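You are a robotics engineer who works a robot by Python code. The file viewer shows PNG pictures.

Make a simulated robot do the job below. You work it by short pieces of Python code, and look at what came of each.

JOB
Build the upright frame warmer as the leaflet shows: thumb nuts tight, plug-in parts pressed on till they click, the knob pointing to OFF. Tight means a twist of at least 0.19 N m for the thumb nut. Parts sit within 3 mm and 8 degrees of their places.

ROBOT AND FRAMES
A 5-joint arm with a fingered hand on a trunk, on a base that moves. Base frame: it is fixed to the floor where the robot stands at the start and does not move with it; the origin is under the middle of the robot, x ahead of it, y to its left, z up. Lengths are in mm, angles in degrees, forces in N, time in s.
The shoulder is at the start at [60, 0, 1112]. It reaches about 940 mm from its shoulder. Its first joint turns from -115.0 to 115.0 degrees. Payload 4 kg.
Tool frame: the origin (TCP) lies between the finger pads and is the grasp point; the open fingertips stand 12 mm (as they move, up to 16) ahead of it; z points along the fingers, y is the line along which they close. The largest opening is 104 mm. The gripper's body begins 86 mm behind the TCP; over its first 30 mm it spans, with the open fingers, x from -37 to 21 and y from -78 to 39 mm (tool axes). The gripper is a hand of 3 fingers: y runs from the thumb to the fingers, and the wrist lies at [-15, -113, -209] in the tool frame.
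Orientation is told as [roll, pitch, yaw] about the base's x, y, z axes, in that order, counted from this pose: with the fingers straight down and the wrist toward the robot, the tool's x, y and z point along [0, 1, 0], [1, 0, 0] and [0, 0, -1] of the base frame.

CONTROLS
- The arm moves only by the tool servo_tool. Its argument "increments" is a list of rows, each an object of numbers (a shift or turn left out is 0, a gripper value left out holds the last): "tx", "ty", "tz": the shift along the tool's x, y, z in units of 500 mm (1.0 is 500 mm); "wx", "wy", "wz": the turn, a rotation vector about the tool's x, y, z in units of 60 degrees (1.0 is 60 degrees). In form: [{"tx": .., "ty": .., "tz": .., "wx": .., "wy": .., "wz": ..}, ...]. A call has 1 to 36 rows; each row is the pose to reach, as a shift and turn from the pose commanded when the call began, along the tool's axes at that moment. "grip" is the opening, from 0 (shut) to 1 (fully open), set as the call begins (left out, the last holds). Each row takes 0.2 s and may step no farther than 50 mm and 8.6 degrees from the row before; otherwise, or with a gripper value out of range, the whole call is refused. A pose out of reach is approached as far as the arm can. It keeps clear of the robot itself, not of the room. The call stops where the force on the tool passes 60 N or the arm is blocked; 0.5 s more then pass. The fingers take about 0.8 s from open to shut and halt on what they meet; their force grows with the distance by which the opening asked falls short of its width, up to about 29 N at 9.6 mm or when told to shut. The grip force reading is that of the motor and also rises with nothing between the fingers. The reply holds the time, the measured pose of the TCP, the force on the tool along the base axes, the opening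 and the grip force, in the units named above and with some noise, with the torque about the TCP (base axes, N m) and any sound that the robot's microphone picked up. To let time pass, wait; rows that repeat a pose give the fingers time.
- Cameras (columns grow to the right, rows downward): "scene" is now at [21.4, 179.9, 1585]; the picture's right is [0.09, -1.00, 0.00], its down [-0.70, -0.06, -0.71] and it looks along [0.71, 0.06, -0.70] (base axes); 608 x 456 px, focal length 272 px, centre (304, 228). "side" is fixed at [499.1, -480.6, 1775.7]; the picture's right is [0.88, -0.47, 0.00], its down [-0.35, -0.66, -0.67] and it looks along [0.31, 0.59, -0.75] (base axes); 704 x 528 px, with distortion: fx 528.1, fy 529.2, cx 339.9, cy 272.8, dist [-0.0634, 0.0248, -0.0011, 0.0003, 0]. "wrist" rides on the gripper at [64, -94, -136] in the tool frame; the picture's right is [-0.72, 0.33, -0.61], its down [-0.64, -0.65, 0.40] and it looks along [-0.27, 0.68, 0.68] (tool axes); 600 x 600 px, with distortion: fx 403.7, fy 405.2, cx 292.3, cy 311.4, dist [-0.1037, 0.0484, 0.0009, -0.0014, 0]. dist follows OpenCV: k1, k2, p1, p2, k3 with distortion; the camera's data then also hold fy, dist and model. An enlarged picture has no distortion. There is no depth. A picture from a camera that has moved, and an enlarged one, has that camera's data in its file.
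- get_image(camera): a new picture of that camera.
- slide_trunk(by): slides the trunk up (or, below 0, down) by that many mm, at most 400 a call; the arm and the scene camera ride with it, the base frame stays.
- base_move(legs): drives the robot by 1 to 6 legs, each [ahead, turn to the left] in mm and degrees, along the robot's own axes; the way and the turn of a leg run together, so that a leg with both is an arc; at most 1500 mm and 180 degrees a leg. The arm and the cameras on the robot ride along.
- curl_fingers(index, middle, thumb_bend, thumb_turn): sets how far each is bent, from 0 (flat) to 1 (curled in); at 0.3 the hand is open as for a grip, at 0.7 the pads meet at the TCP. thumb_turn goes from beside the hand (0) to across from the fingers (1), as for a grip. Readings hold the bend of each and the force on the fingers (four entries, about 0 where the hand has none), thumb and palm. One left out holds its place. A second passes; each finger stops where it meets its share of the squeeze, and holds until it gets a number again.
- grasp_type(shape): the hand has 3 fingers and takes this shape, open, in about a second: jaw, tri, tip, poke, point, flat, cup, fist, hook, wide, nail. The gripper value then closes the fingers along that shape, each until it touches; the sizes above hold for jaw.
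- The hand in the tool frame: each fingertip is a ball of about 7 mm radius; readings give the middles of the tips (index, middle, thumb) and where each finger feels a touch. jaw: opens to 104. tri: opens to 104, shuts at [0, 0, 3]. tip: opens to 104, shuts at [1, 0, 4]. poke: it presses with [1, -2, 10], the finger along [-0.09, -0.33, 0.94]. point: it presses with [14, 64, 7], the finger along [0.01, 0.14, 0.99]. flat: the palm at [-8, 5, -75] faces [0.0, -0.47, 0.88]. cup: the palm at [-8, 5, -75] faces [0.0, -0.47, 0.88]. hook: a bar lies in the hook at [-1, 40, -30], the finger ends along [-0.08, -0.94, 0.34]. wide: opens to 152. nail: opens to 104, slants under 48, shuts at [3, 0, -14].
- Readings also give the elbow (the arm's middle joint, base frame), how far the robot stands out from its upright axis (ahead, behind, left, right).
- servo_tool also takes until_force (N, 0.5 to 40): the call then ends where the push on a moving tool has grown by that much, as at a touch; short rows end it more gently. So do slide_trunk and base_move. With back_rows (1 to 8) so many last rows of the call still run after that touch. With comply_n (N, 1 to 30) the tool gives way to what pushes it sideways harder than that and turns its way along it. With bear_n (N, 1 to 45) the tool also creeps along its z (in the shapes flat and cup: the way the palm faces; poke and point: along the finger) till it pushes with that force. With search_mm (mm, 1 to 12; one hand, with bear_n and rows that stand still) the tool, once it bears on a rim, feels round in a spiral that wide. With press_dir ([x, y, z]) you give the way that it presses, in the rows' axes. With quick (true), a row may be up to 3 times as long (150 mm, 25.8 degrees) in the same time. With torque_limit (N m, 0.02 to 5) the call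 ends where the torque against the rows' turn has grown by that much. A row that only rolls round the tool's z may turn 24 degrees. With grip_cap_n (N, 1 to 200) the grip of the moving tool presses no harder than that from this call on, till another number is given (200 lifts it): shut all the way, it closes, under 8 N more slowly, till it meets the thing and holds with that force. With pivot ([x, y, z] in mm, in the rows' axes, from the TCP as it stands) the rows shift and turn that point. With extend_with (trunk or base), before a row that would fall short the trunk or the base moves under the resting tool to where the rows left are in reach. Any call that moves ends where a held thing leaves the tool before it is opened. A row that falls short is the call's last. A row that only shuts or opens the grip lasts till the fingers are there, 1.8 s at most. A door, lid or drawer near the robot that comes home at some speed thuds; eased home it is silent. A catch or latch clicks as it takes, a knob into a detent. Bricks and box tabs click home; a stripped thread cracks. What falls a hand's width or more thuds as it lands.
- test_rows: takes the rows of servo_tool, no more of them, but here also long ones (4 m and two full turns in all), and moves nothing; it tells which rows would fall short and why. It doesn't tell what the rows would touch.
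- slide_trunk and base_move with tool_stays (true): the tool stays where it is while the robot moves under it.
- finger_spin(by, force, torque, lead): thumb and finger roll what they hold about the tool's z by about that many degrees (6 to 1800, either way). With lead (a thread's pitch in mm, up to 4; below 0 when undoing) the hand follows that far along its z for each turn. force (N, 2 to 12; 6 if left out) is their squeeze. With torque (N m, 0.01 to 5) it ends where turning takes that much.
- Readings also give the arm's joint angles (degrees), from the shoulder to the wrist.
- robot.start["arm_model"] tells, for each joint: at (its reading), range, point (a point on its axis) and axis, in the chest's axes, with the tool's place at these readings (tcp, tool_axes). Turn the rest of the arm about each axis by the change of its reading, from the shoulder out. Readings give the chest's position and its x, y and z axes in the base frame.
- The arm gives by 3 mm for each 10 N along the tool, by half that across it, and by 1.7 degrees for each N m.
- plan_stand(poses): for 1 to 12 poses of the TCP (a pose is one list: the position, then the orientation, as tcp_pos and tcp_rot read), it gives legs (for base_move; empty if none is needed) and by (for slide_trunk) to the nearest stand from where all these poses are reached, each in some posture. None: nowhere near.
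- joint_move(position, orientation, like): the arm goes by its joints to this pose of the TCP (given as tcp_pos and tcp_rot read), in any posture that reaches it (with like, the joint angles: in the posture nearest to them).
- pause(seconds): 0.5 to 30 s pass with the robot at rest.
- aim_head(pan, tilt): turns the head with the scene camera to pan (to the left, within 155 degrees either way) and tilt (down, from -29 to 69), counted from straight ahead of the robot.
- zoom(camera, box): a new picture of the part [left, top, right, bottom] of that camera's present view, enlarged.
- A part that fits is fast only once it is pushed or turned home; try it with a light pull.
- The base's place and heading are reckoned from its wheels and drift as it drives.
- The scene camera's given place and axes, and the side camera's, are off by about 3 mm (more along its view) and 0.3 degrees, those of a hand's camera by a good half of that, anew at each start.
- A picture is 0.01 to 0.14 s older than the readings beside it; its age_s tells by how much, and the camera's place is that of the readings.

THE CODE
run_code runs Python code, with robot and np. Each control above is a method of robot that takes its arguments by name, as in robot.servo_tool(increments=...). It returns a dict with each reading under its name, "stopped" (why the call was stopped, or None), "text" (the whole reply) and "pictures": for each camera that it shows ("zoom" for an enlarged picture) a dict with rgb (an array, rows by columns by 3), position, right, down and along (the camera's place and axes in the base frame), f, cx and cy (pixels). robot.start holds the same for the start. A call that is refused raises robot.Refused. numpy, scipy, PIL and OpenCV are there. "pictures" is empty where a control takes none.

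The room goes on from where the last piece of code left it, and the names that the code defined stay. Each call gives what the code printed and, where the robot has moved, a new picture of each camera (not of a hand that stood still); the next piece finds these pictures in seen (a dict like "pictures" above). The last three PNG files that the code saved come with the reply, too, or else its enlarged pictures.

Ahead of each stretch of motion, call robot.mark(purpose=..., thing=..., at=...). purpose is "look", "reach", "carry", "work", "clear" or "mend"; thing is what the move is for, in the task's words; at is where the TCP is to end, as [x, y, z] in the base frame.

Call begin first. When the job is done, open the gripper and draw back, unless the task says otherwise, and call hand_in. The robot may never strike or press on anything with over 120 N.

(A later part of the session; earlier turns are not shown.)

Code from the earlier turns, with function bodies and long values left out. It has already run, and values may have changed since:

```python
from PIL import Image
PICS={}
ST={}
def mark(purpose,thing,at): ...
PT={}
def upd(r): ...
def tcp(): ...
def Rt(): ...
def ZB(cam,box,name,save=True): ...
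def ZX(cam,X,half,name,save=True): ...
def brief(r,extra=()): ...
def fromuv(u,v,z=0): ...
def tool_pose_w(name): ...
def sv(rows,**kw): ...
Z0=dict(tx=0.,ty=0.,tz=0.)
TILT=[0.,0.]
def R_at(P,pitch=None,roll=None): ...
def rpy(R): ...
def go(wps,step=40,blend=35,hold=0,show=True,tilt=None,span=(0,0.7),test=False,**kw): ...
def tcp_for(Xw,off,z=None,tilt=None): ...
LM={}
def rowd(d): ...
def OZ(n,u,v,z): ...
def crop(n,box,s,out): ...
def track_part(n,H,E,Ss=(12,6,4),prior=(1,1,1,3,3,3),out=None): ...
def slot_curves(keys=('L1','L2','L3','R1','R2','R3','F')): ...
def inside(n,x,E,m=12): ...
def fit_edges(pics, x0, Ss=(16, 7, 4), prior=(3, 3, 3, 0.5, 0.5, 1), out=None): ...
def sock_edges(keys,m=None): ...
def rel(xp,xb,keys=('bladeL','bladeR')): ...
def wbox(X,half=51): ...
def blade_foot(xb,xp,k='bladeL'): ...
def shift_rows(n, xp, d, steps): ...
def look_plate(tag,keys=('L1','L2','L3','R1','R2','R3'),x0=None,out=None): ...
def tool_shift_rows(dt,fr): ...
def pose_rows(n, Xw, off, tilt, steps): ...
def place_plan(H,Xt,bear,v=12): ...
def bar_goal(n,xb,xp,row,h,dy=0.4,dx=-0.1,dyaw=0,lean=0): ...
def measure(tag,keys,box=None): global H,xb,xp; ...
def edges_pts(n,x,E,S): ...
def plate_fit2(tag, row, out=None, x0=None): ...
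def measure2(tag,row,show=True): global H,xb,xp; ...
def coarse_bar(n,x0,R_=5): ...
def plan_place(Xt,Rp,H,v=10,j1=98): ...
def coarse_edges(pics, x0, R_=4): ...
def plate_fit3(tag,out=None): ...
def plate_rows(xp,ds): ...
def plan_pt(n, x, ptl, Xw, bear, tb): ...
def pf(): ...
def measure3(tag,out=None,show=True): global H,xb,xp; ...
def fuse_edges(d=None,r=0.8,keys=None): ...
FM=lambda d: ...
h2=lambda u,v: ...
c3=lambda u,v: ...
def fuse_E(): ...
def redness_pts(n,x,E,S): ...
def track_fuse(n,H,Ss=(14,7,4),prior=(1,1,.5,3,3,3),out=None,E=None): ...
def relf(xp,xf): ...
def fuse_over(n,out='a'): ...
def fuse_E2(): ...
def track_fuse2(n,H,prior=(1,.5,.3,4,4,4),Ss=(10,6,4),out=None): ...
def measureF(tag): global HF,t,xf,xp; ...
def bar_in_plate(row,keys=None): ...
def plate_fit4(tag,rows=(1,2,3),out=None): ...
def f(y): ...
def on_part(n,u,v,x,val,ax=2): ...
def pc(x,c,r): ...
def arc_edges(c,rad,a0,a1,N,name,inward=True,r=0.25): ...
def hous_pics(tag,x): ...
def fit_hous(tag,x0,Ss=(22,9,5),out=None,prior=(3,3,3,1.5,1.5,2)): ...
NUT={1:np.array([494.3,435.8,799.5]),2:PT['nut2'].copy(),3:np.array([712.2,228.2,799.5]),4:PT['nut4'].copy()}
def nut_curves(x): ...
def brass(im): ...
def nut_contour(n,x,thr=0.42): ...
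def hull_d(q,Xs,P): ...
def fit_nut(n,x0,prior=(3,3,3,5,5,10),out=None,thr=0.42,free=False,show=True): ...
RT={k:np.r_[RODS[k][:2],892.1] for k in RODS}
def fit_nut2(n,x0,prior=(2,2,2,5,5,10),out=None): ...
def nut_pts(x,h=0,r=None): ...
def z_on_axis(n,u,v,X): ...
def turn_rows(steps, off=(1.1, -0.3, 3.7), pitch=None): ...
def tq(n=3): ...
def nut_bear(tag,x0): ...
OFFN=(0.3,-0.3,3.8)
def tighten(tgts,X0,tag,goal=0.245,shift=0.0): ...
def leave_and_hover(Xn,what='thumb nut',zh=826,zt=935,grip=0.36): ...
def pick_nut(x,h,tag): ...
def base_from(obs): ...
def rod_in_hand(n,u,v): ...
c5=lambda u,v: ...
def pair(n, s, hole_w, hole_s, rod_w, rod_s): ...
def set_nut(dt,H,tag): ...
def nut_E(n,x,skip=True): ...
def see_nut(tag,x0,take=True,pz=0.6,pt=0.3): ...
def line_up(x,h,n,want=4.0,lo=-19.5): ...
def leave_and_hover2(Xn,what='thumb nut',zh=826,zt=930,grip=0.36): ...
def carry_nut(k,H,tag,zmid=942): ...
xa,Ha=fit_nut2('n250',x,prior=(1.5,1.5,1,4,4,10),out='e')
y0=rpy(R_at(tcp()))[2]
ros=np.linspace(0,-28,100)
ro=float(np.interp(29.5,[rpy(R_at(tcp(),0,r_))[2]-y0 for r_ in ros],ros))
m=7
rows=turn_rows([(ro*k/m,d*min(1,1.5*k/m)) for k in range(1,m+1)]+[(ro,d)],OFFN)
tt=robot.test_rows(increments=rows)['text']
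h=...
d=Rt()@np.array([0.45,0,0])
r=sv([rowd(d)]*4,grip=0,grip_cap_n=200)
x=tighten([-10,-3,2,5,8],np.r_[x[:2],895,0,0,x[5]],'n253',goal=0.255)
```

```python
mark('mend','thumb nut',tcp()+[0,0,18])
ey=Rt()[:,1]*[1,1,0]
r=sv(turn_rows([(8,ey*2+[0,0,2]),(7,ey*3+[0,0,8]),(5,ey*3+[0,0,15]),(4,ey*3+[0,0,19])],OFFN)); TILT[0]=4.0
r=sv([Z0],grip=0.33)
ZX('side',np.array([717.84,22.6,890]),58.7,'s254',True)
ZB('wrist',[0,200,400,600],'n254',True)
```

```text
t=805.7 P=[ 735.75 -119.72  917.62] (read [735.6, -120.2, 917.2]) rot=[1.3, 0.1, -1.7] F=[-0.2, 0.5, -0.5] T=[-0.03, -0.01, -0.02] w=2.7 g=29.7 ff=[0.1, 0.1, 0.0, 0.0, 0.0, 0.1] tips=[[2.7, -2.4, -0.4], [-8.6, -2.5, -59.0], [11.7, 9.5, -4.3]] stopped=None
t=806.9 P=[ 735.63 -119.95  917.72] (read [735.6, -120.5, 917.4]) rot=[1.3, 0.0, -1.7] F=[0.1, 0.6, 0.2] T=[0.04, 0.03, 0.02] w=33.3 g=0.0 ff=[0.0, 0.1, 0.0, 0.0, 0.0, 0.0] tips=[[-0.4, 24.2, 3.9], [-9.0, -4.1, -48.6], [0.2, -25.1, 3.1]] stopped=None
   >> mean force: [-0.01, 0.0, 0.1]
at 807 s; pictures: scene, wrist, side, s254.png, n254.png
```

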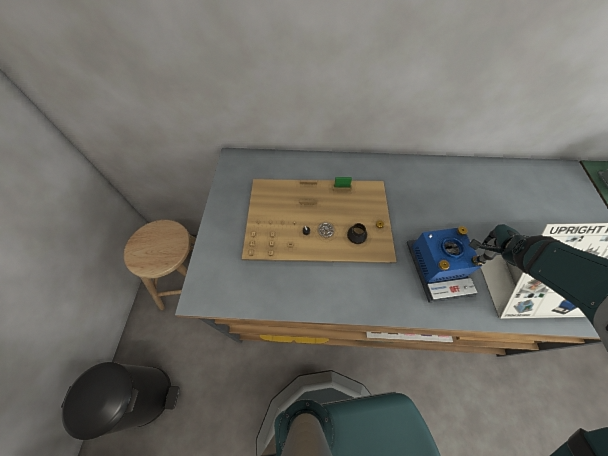

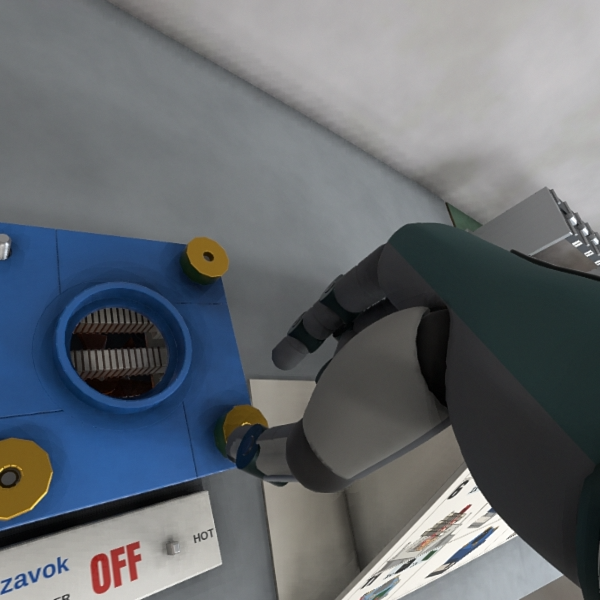

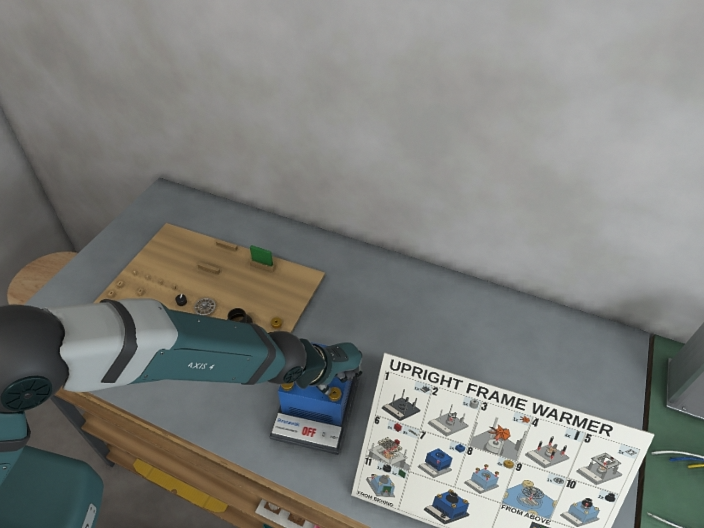

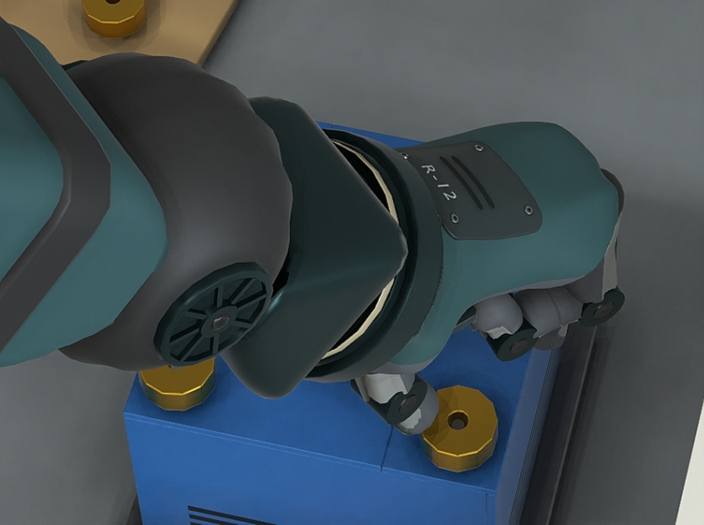

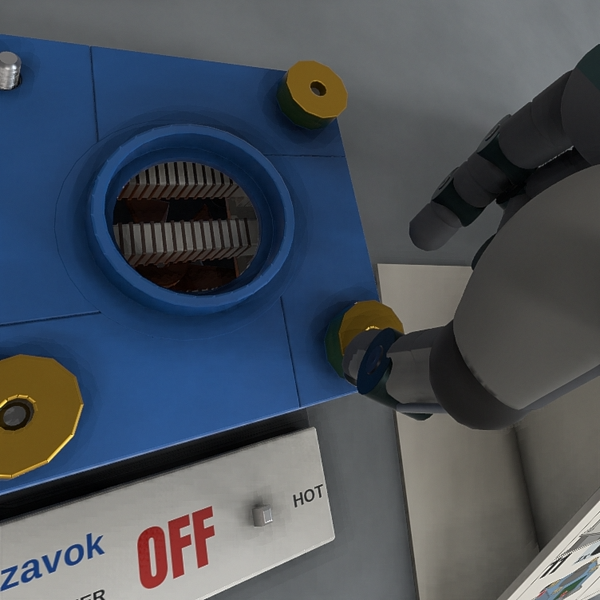

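```python
TILT[:]=[1.3,0.0]
obs={'FL':OZ('n254',15.5,412,892.1),'BL':OZ('n254',9,58,892.1),'BR':OZ('n254',318,89,895.2)}
BMw=base_from(obs)
print(OZ('s254',458-.3,420.5-1.2,895.2),RT['FR'])
x,h=see_nut('n253_8',np.r_[RT['FR'][:2],895.2,0,0,-14],False)
ZB('wrist',[0,425,110,535],'n254FL',False); xf,_=see_nut('n254FL',np.r_[RT['FL'][:2],895.2,0,0,-33],False)
ZB('wrist',[155,205,255,305],'n254BR',False); xb,_=see_nut('n254BR',np.r_[RT['BR'][:2],895.2,0,0,-33],False)
```

```text
base moved [-2.77 -0.69 -4.79] res [-0.48 -0.14  0.08  0.15  0.4  -0.01]
[719.2  -43.56 895.2 ] [718.06 -43.07 892.1 ]
fit uv [481.7  532.91 895.67] [  0.22  -0.01 -14.35] med res 0.006 n 42
fit uv [481.69 532.9  895.69] [  0.14   0.   -14.37] med res 0.008 n 41
   grip point in hand [ -3.57 -11.61   7.39] tool yaw -0.8 yaw - flat 13.5
fit uv [391.8  518.9  895.02] [  0.03   0.4  -31.52] med res 0.002 n 63
fit uv [391.82 518.92 894.94] [ -0.01   0.28 -31.56] med res 0.002 n 63
   grip point in hand [ 61.85 -74.51  27.26] tool yaw 4.9 yaw - flat 6.5
fit uv [467.92 623.95 895.66] [ -0.77   0.11 -30.05] med res 0.02 n 90
fit uv [468.07 624.27 895.22] [ -0.06  -0.07 -31.1 ] med res 0.013 n 90
   grip point in hand [57.07 55.43 26.9 ] tool yaw 4.9 yaw - flat 6.0
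at 807 s; pictures: en253_8.png, en254FL.png, en254BR.png
```

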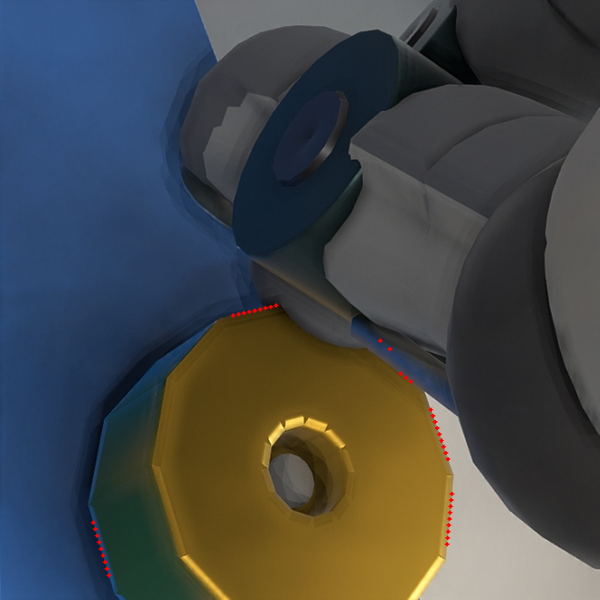

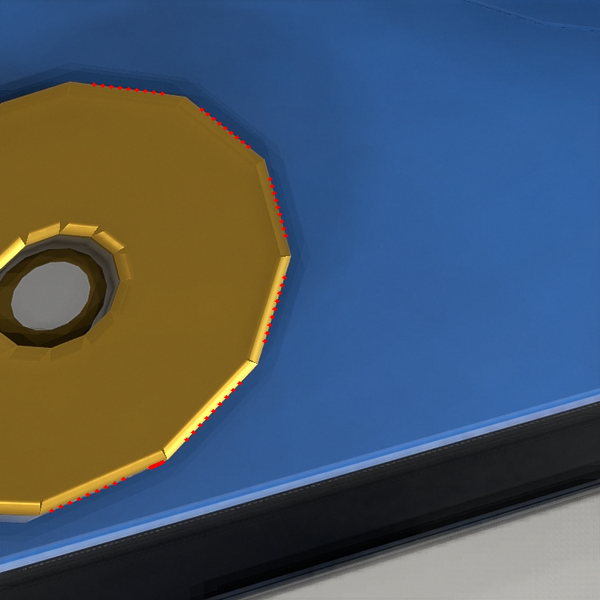

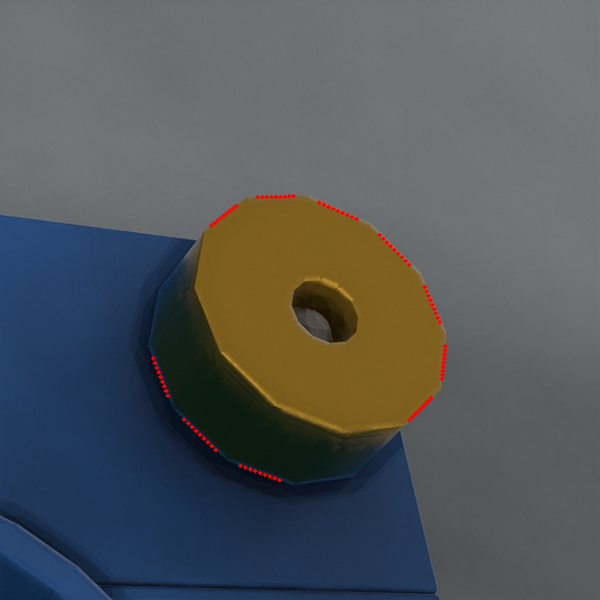

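```python
P0=tcp(); P=tcp_for(NUT[3],[1.0,-1.0,0],z=826,tilt=[0,0]); mark('reach','thumb nut',[P[0],P[1],801.6])
M1=P0+(P-P0)*0.15; M1[2]=930; M2=P0+(P-P0)*0.85; M2[2]=925
r=go([M1,M2,P+[0,0,45],P],step=36,blend=30,tilt=[0,0],span=(0.0,0.5),hold=1,grip=0.36)
ZB('wrist',wbox(NUT[3]),'n255',False); x,h=see_nut('n255',np.r_[NUT[3],0,0,30.7],False)
ZX('side',np.array([717.84,22.6,890]),58.7,'s255',True)
```

```text
t=809.6 P=[751.12 142.81 826.74] (read [750.3, 143.3, 827.6]) rot=[-0.3, 0.1, 23.2] F=[-1.0, 0.5, 0.4] T=[-0.01, 0.03, 0.01] w=36.6 g=0.0 ff=[0.0, 0.1, 0.0, 0.0, 0.0, 0.0] tips=[[0.1, 26.0, 4.1], [-9.0, -4.1, -48.6], [0.1, -27.0, 2.6]] stopped=None
   err [ 0.63 -2.34  0.74]
fit uv [268.27 698.51 799.64] [ 0.98 -0.26 30.05] med res 0.012 n 117
fit uv [268.27 698.5  799.64] [ 0.97 -0.25 30.06] med res 0.012 n 117
   grip point in hand [ 2.43 -0.32 30.09] tool yaw 29.9 yaw - flat -0.1
at 810 s; pictures: scene, wrist, side, en255.png, s255.png
```

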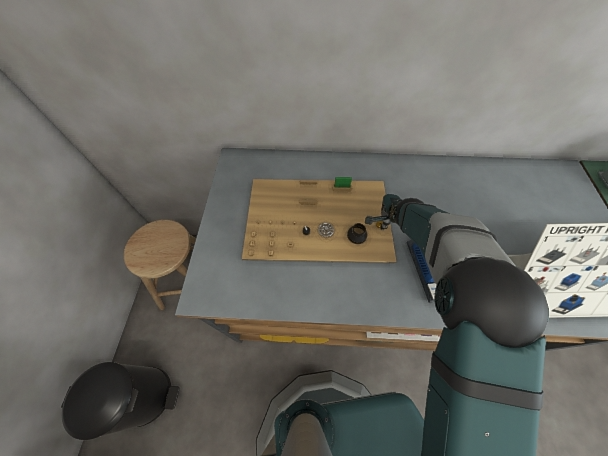

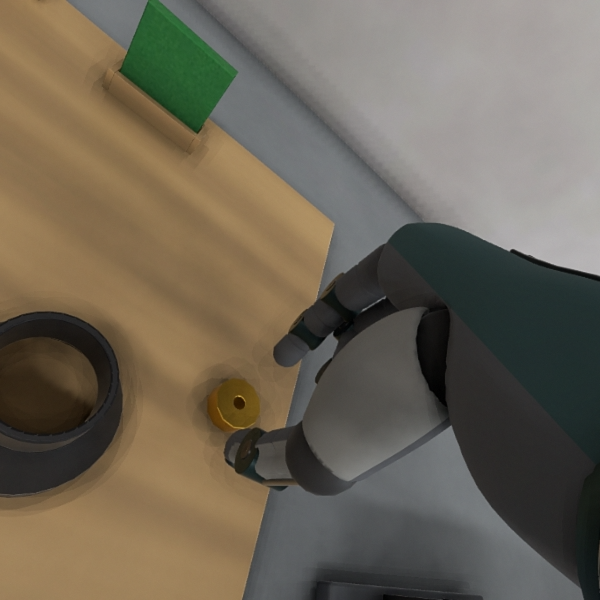

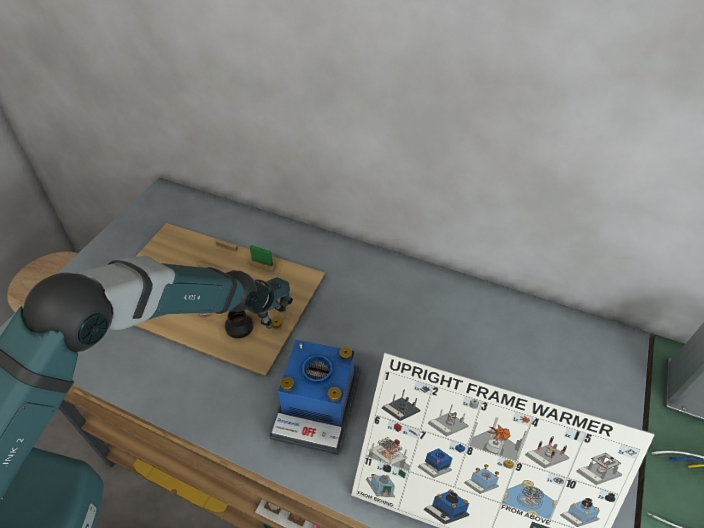

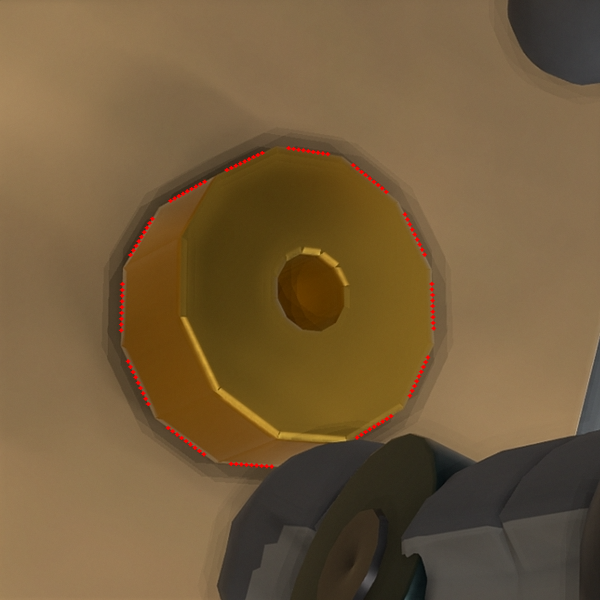

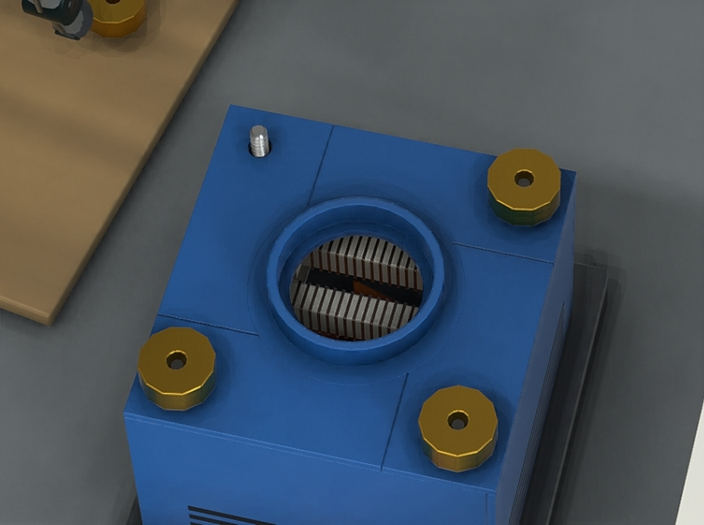

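```python
ZB('wrist',[0,280,240,520],'w255noz',False); ZB('wrist',[80,0,260,180],'w255filt',False)
BM=base_from({k:OZ('s255',p[0]-.3,p[1]-1.2,z) for k,p,z in (('BL',(259.5,130),892.1),('BR',(524.3,178),895.2),('FR',(458.3,420),895.2),('FL',(176.5,360),895.2))})
x2,HN=pick_nut(x,h+[0,0,0.3],'n256')
LM.pop('nut3',None)
if min(ST['finger forces'][0],ST['finger forces'][4])>4 and 3<HN[0][2]+3<6:
    xa,Ha=carry_nut('BL',(HN[0]-[0,1.0,0],HN[1]),'n257',zmid=936)
```

```text
base moved [-2.25 -1.11 -4.12] res [-0.18  0.16  0.05 -0.16 -0.02  0.    0.15 -0.  ]
[ 1.43  0.48 25.39]
t=810.8 P=[749.75 145.27 800.01] (read [749.8, 146.5, 800.6]) rot=[0.0, 0.2, 23.3] F=[0.4, -0.1, 1.1] T=[0.0, -0.01, 0.02] w=36.6 g=0.1 ff=[0.0, 0.0, 0.1, 0.1, 0.0, 0.0] tips=[[0.1, 26.0, 4.1], [-9.0, -4.1, -48.6], [0.1, -27.0, 2.6]] stopped=None
t=812.8 P=[749.99 145.16 799.74] (read [750.1, 146.4, 800.3]) rot=[0.0, 0.2, 23.3] F=[0.0, -0.1, 0.3] T=[0.02, 0.04, -0.03] w=18.8 g=7.6 ff=[7.8, 0.1, 0.1, 0.1, 7.7, 0.1] tips=[[0.6, 15.6, 3.4], [-7.9, -3.3, -57.0], [-0.2, -19.1, 3.3]] stopped=None
   >> mean force: [-0.12, -0.07, -0.05]
   >> touch: [[0.8, 10.8, 4.0], -, [0.0, -13.5, 3.3]]
fit uv [267.82 697.09 798.95] [ 0.16  0.18 30.57] med res 0.012 n 89
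fit uv [267.8  697.05 798.98] [ 0.24  0.16 30.61] med res 0.01 n 81
   grip point in hand [ 0.01 -1.86  3.77] tool yaw 30.0 yaw - flat -0.6
t=814.8 P=[733.36   7.74 924.54] (read [733.4, 6.8, 925.3]) rot=[0.3, -0.2, 11.7] F=[-0.3, 0.4, 0.6] T=[0.02, -0.01, 0.01] w=18.8 g=8.1 ff=[7.8, 0.1, 0.0, 0.0, 7.8, 0.0] tips=[[0.6, 15.6, 3.4], [-7.7, -2.0, -58.8], [-0.2, -19.1, 3.3]] stopped=None
   >> touch: [[1.1, 11.6, 4.4], -, [-0.1, -13.2, 3.2]]
   err [-0.86  2.4  -0.46]
fit uv [376.21 611.12 922.7 ] [-2.85  1.17 17.22] med res 0.03 n 76
  in hand [-0.73 -0.59  1.84]
at 815 s; pictures: scene, wrist, side, en256.png, o.png, c.png
```

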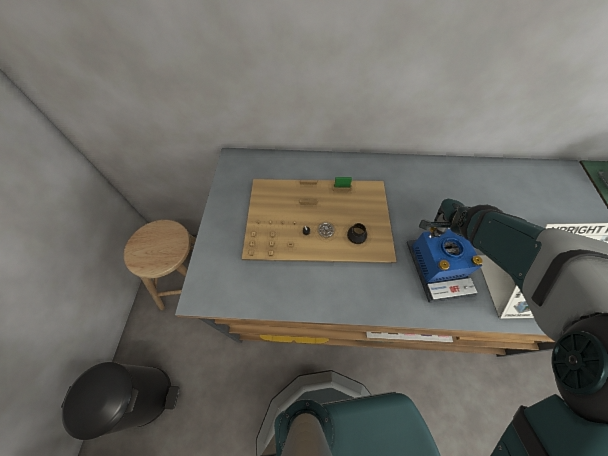

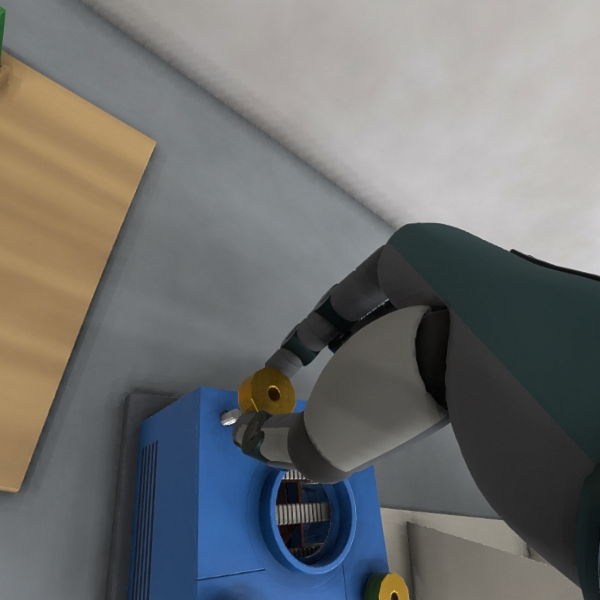

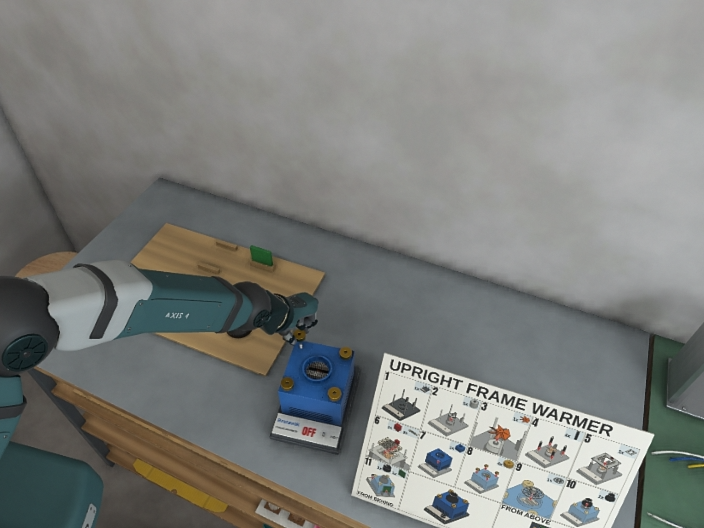

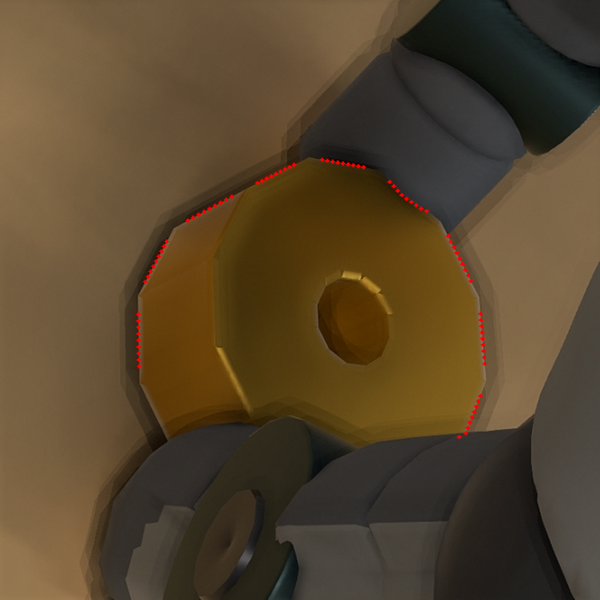

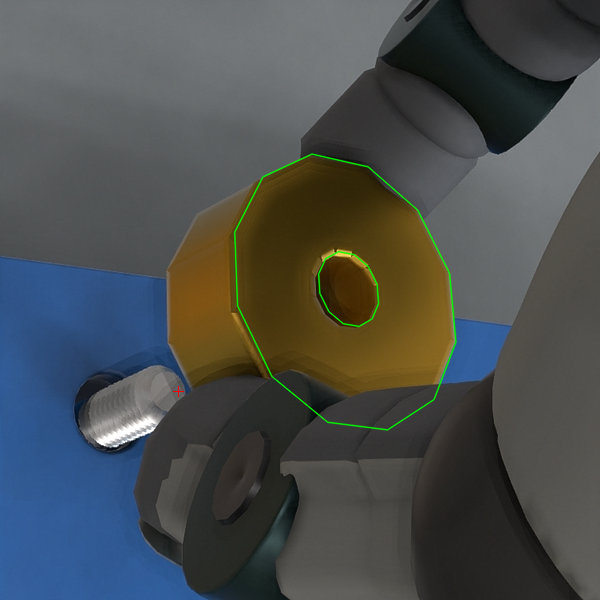

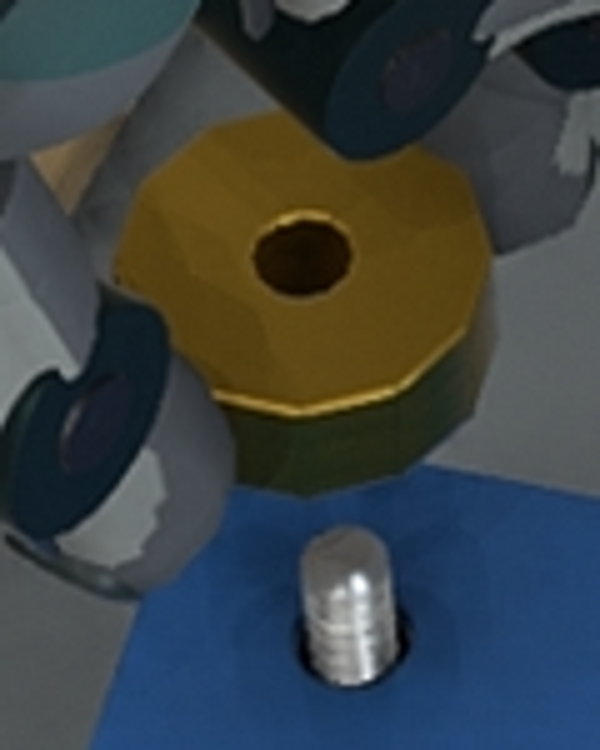

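```python
dt=pair('n257','sn257',(346.5,288.5),(302,254),(164,389),(345,551)); print(dt)
if np.linalg.norm(dt[:2])<6 and 26<dt[2]<34: xa,Ha=set_nut(dt,HN,'n258')
```

```text
side bias [3.1 1.7] nut in hand [ 0.25 -1.91  0.09] rod [-1.41 -2.25 32.81] miss [0.01 0.01]
[-1.66 -0.34 32.72]
t=818.0 P=[733.06   4.93 900.38] (read [734.6, 4.1, 900.7]) rot=[0.2, -0.2, 11.7] F=[-0.6, 1.6, 1.8] T=[-0.04, 0.04, 0.02] w=17.2 g=7.7 ff=[7.5, 0.0, 0.0, 0.0, 8.1, 0.0] tips=[[0.6, 15.6, 3.4], [-7.7, -2.4, -59.3], [-0.2, -19.1, 3.3]] stopped=stopped in row 13: the force on the tool changed by as much as was asked; the commanded pose now lies on the row's line, as far along as the tool got
   >> touch: [[1.6, 11.0, 3.4], -, [-0.5, -14.0, 2.9]]
   >> stopped in row 13: the force on the tool changed by as much as was asked; the commanded pose now lies on the row's line, as far along as the tool got
fit uv [377.03 608.17 899.82] [ 0.75  0.25 18.6 ] med res 0.015 n 88
  in hand [ 0.18 -2.2   0.55]
at 818 s; pictures: scene, wrist, side, en258.png
```

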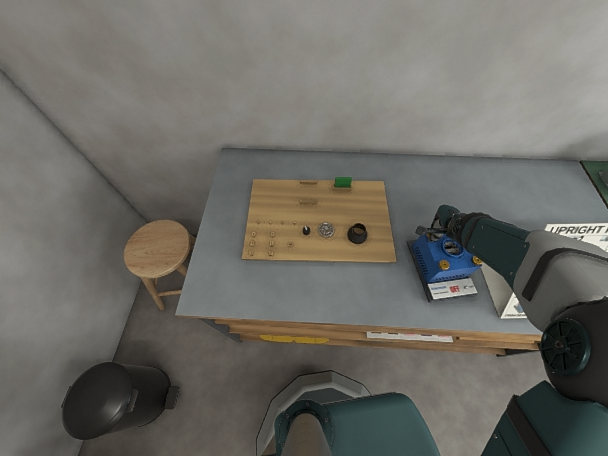

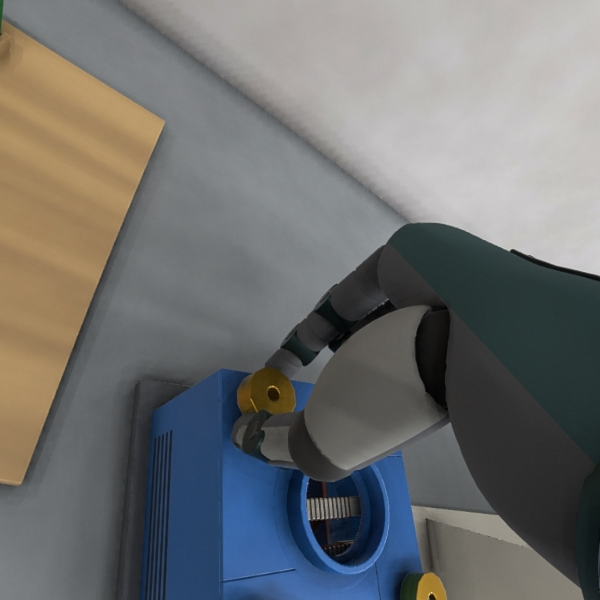

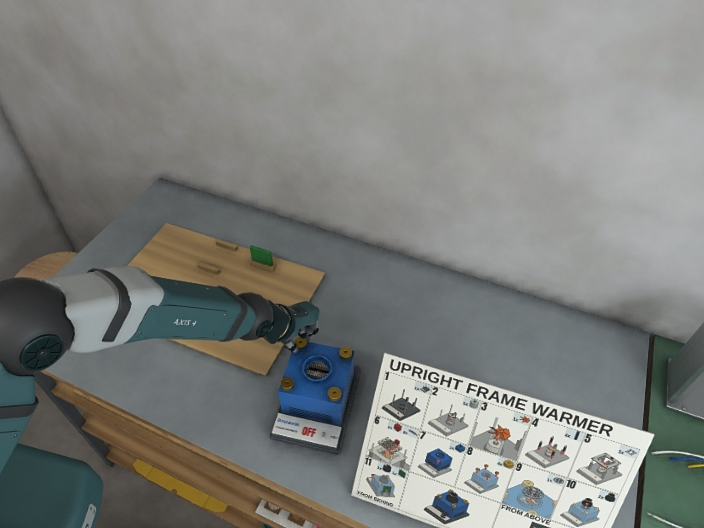

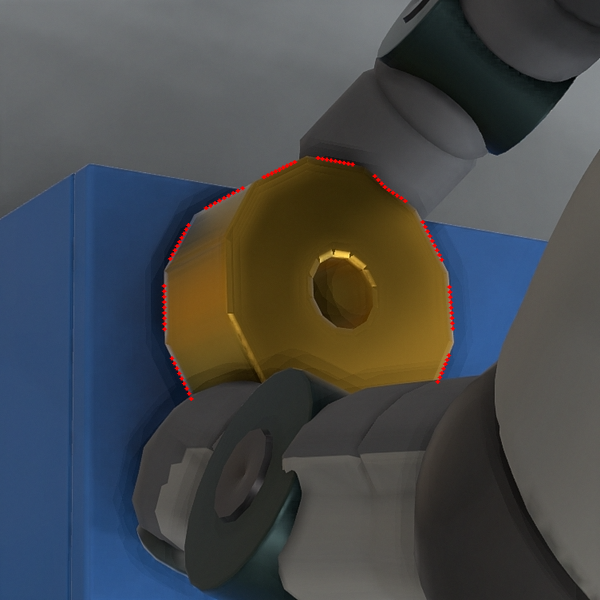

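```python
mark('work','thumb nut',tcp()-[0,0,4])
r=upd(robot.finger_spin(by=1300,lead=1.25,force=7,torque=0.08)); brief(r)
x,h=see_nut('n259',np.r_[xa[:2],895.2,0,0,15],pz=0.8)
ZX('side',RT['BL']+[0,0,12],58.7,'s259',False); crop('s259',(292,200,412,350),5,'c')
```

```text
t=869.5 P=[733.35   5.03 895.5 ] (read [733.6, 4.5, 896.2]) rot=[0.2, -0.1, 11.7] F=[0.1, -0.1, -0.3] T=[0.04, 0.01, 0.0] w=27.6 g=0.1 ff=[0.0, 0.1, 0.0, 0.0, 0.0, 0.0] tips=[[-0.1, 19.9, 4.0], [-7.5, -3.3, -51.3], [0.6, -22.5, 2.9]] stopped=the twist at the wrist rose to the torque asked for
   >> fingers rolled: 1160.0
   >> strokes: 26
   >> stopped: the twist at the wrist rose to the torque asked for
fit uv [376.56 608.88 894.76] [ 0.92 -0.11 19.88] med res 0.014 n 81
fit uv [376.57 608.88 894.74] [ 0.95 -0.15 19.88] med res 0.015 n 81
   grip point in hand [ 0.81 -1.96  3.74] tool yaw 18.4 yaw - flat -1.5
at 870 s; pictures: scene, wrist, side, en259.png, c.png
```

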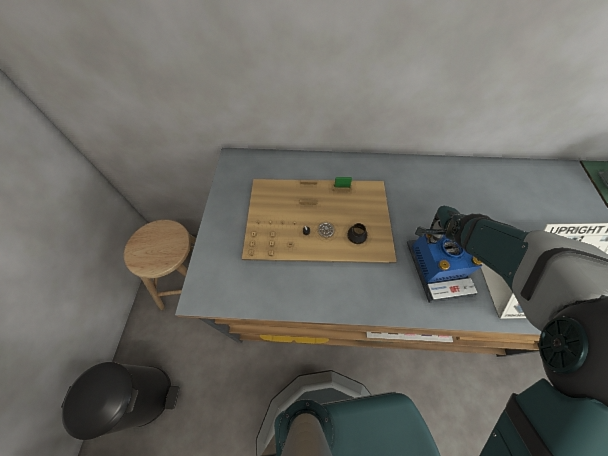

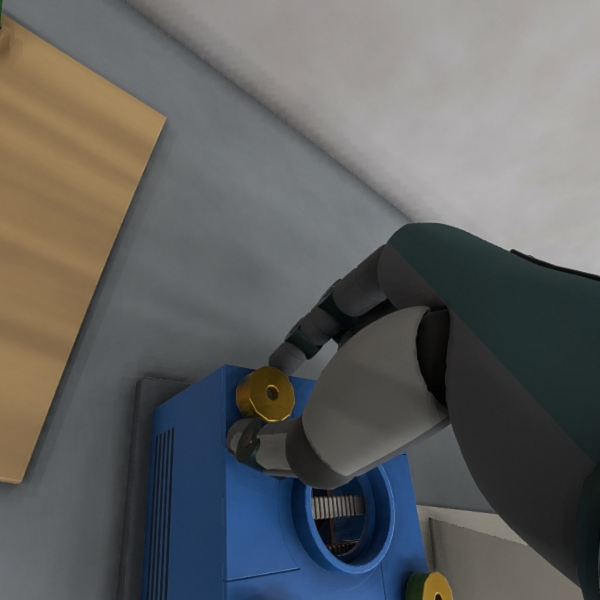

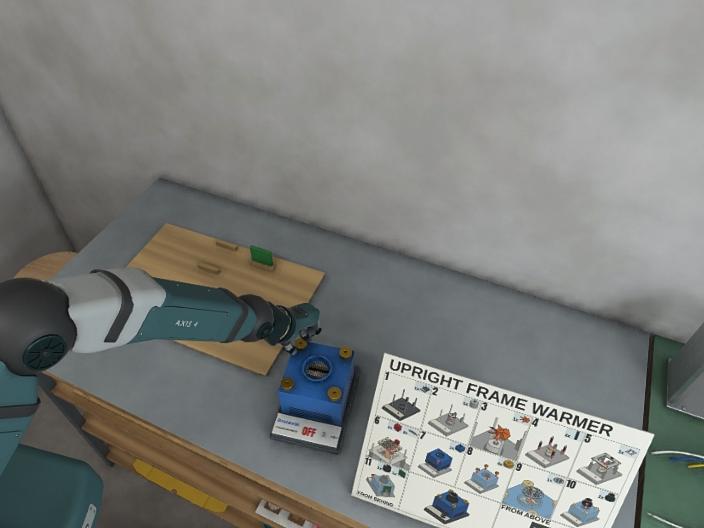

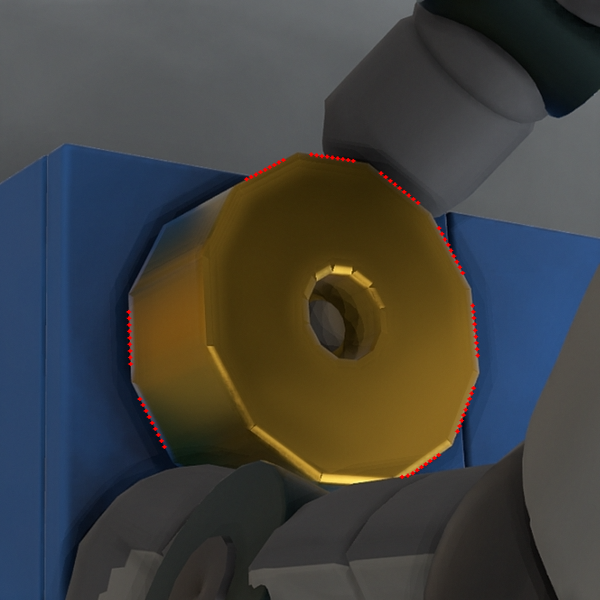

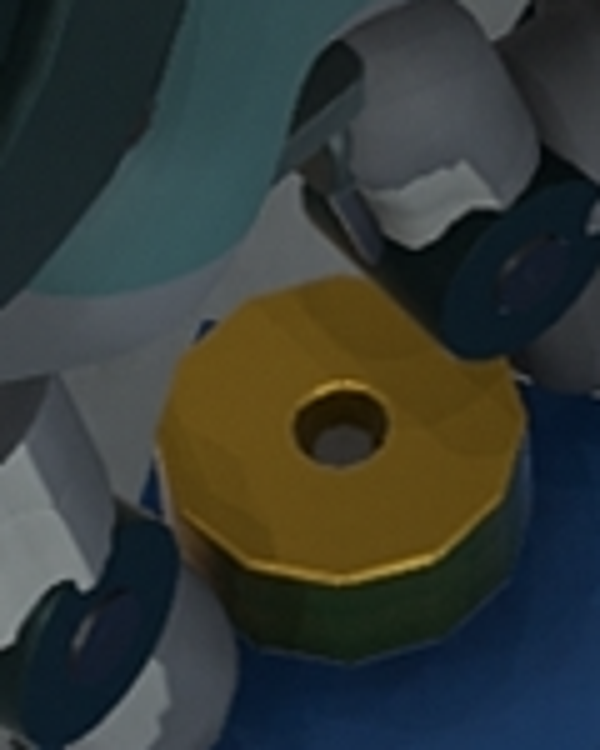

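```python
line_up(x,h+[0.1,-0.2,0.3],'n259')
x,h=see_nut('n260',np.r_[x[:2],895.2,0,0,x[5]])
```

```text
turn back 5.5 roll -3.9 shift [-1.4  0.2  0.5]
t=870.3 P=[733.05   4.43 897.91] (read [733.0, 4.9, 897.0]) rot=[-3.8, -0.5, 17.1] F=[0.2, -0.2, -0.3] T=[0.0, 0.02, -0.01] w=28.9 g=0.1 ff=[0.1, 0.1, 0.0, 0.1, 0.0, 0.0] tips=[[-0.1, 21.6, 4.2], [-9.4, -3.9, -47.4], [0.9, -22.6, 3.4]] stopped=None
fit uv [377.87 608.84 896.39] [ 0.95 -0.41 19.68] med res 0.021 n 81
fit uv [377.16 608.3  895.6 ] [-1.04 -4.06 18.61] med res 0.047 n 62
   grip point in hand [ 0.92 -1.96  5.24] tool yaw 23.9 yaw - flat 5.3
at 870 s; pictures: scene, wrist, side, en260.png
```

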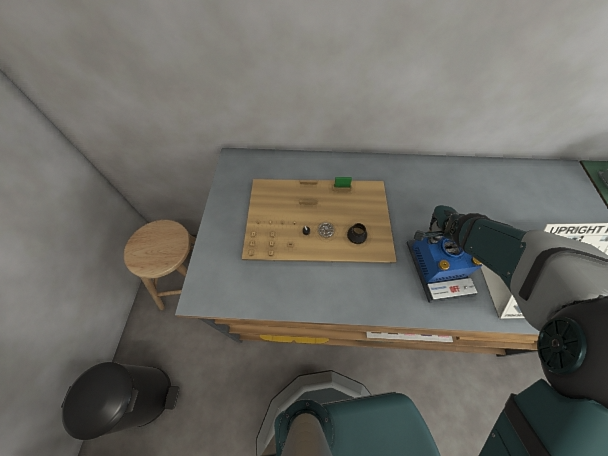

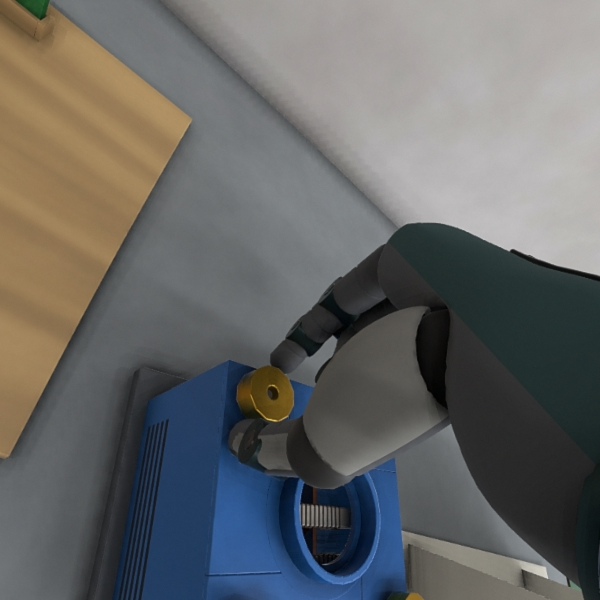

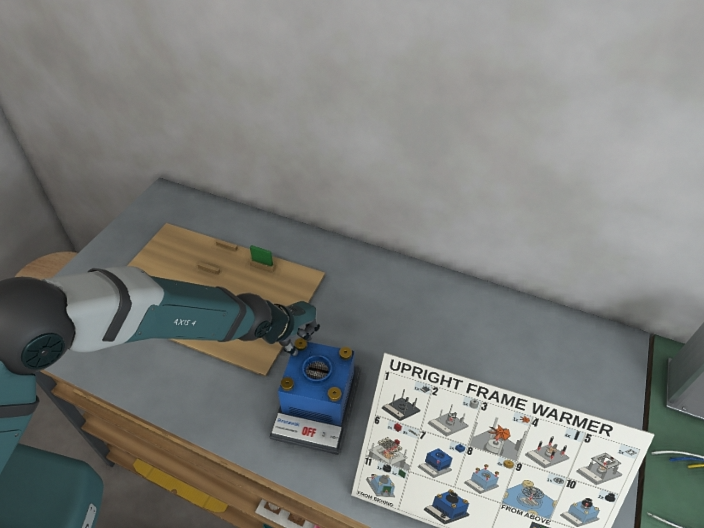

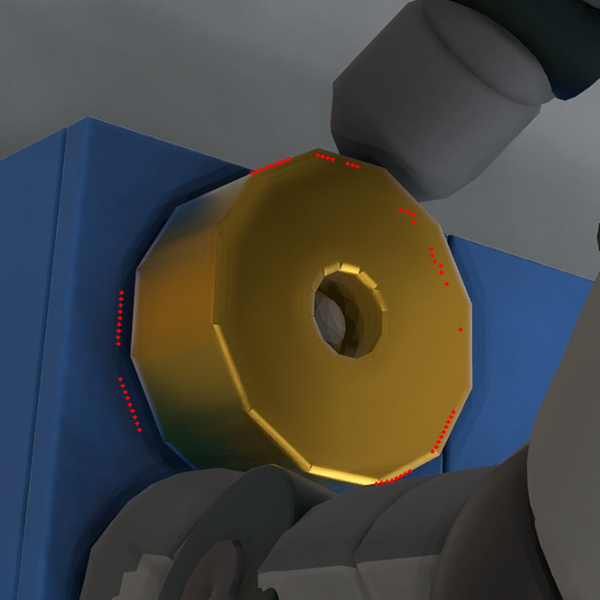

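```python
x=np.r_[fromuv(377.87,608.84,896.39),0,0,19.68]; P,R=tool_pose_w('n260'); h=(x[:3]-[0,0,3]-P)@R; print(h)
def tighten(tgts,X0,tag,goal=0.245):
    x=np.array(X0,float)
    for tgt in tgts:
        n_=max(3,int(round((tgt-TILT[0])/1.3))); ros=np.linspace(TILT[0],tgt,n_+1)[1:]
        r=upd(robot.servo_tool(increments=turn_rows([(ro,[0,0,0]) for ro in ros],OFFN))); st=r['stopped']; TILT[0]=float(tgt) if not st else float(r['tcp_rot'][0])
        T=[r['ft_torque'][2]]; r=upd(robot.pause(seconds=0.5)); T.append(r['ft_torque'][2]); F=np.array(r['mean force'])@Rt()
        n=f'{tag}_{tgt}'; ZB('wrist',[215,340,315,440],n,False); x=fit_nut(n,x,prior=(2,2,.05,.2,.2,8),show=False); x[2]=X0[2]
        P,R=tool_pose_w(n); h=(x[:3]-[0,0,3]-P)@R; ff=r['finger forces']
        print(f"roll {tgt}: Tz {T} F(tool) {F.round(1)} nut {x[5]:.1f} yaw-flat {(rpy(R)[2]-x[5]+15)%30-15:.1f} in hand {h.round(1)} tips {r['fingertips'][0]} {r['fingertips'][2]} ff {ff[0]} {ff[4]}", st)
        if np.mean(T)>=goal or abs(F[0])>5 or st or min(ff[0],ff[4])<24 or r['fingertips'][2][2]<1.3: break
    Image.fromarray(PICS[n]['rgb']).save('a.png'); return x
dt=h-[0.3,-1.0,4.2]; print(dt)
if np.abs(dt).max()<1.5:
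    r=sv([rowd(Rt()@dt)]*4,grip=0,grip_cap_n=200)
    x=tighten([7,12,16,19],np.r_[x[:2],895,0,0,x[5]],'n261',goal=0.235)
```

```text
[ 0.53 -1.18  4.49]
[ 0.23 -0.18  0.29]
t=872.0 P=[731.34   4.72 896.95] (read [732.7, 4.5, 896.9]) rot=[-3.7, -0.5, 17.0] F=[-1.2, -1.4, -0.3] T=[0.0, -0.04, 0.0] w=16.5 g=28.8 ff=[27.2, 0.1, 0.1, 0.0, 27.8, 0.0] tips=[[-0.2, 15.6, 3.2], [-9.2, -3.0, -57.2], [0.6, -16.1, 3.1]] stopped=None
   >> mean force: [-0.14, -0.94, 0.4]
   >> touch: [[0.4, 12.6, 3.7], -, [0.2, -11.4, 2.9]]
roll 7: Tz [0.12, 0.11] F(tool) [ 1.3  1.3 -0.9] nut 17.6 yaw-flat -8.9 in hand [-0.3 -0.9  3.4] tips [1.4, 16.3, 3.7] [-2.4, -15.7, 1.9] ff 29.9 28.2 None
roll 12: Tz [0.16, 0.19] F(tool) [ 0.2  1.1 -0.9] nut 11.5 yaw-flat -9.3 in hand [-0.8  0.3  5. ] tips [1.4, 16.3, 3.7] [-2.4, -15.7, 1.9] ff 30.1 28.6 None
roll 16: Tz [0.23, 0.22] F(tool) [-2.6  0.8 -0.4] nut 6.2 yaw-flat -9.0 in hand [ 0.5 -1.6  2.6] tips [1.4, 16.3, 3.7] [-1.8, -16.4, 1.5] ff 29.3 28.8 None
roll 19: Tz [0.24, 0.25] F(tool) [-1.8  3.5 -0.4] nut 3.3 yaw-flat -9.4 in hand [-0.1  0.2  4.2] tips [1.4, 16.3, 3.7] [0.0, -15.6, 2.3] ff 30.8 27.2 None
at 879 s; pictures: scene, wrist, side, a.png
```

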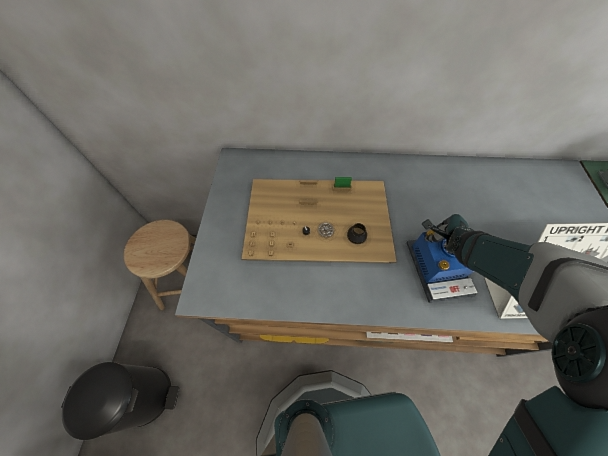

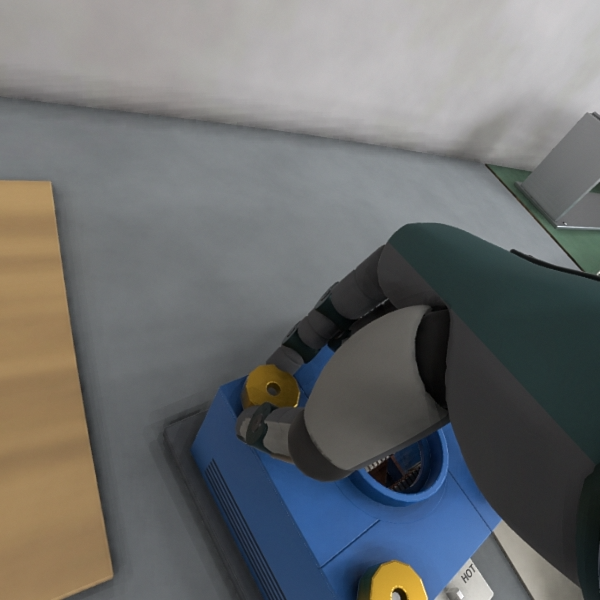

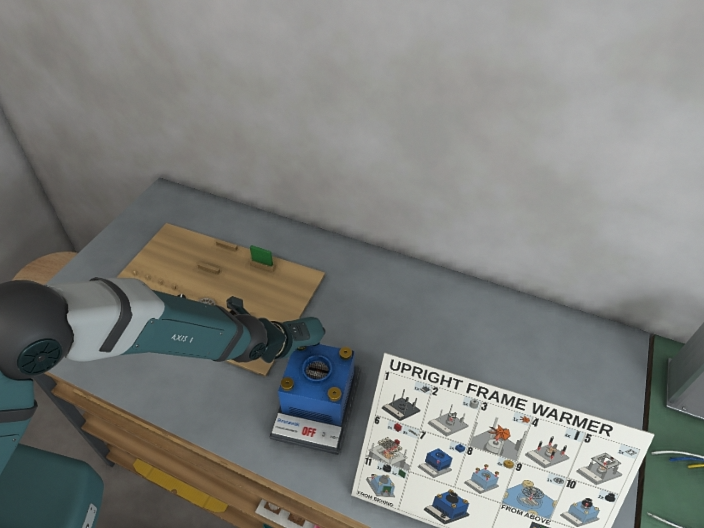

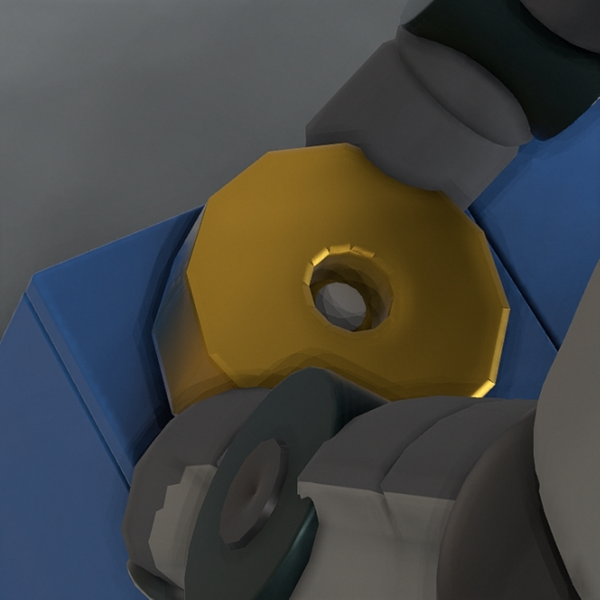

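```python
t=tq(1)
Image.fromarray(PICS['w208grille']['rgb']).save('a.png')
ZX('side',PT['grille'],58.7,'s262g',True)
ZX('scene',PT['grille'],50.7,'c262g',True)
```

```text
torque [0.25 0.24] mean [-0.01 -0.07  0.24] F [ 3.5 -2.7  0. ] ff [30.8, 0.0, 0.0, 0.1, 27.3, 0.0] tips [[1.4, 16.3, 3.7], [-9.1, -1.6, -58.0], [0.0, -15.6, 2.3]] touch [[-0.2, 13.2, 3.4], None, [0.5, -10.9, 3.2]]
at 880 s; pictures: scene, wrist, side, a.png, s262g.png, c262g.png
```

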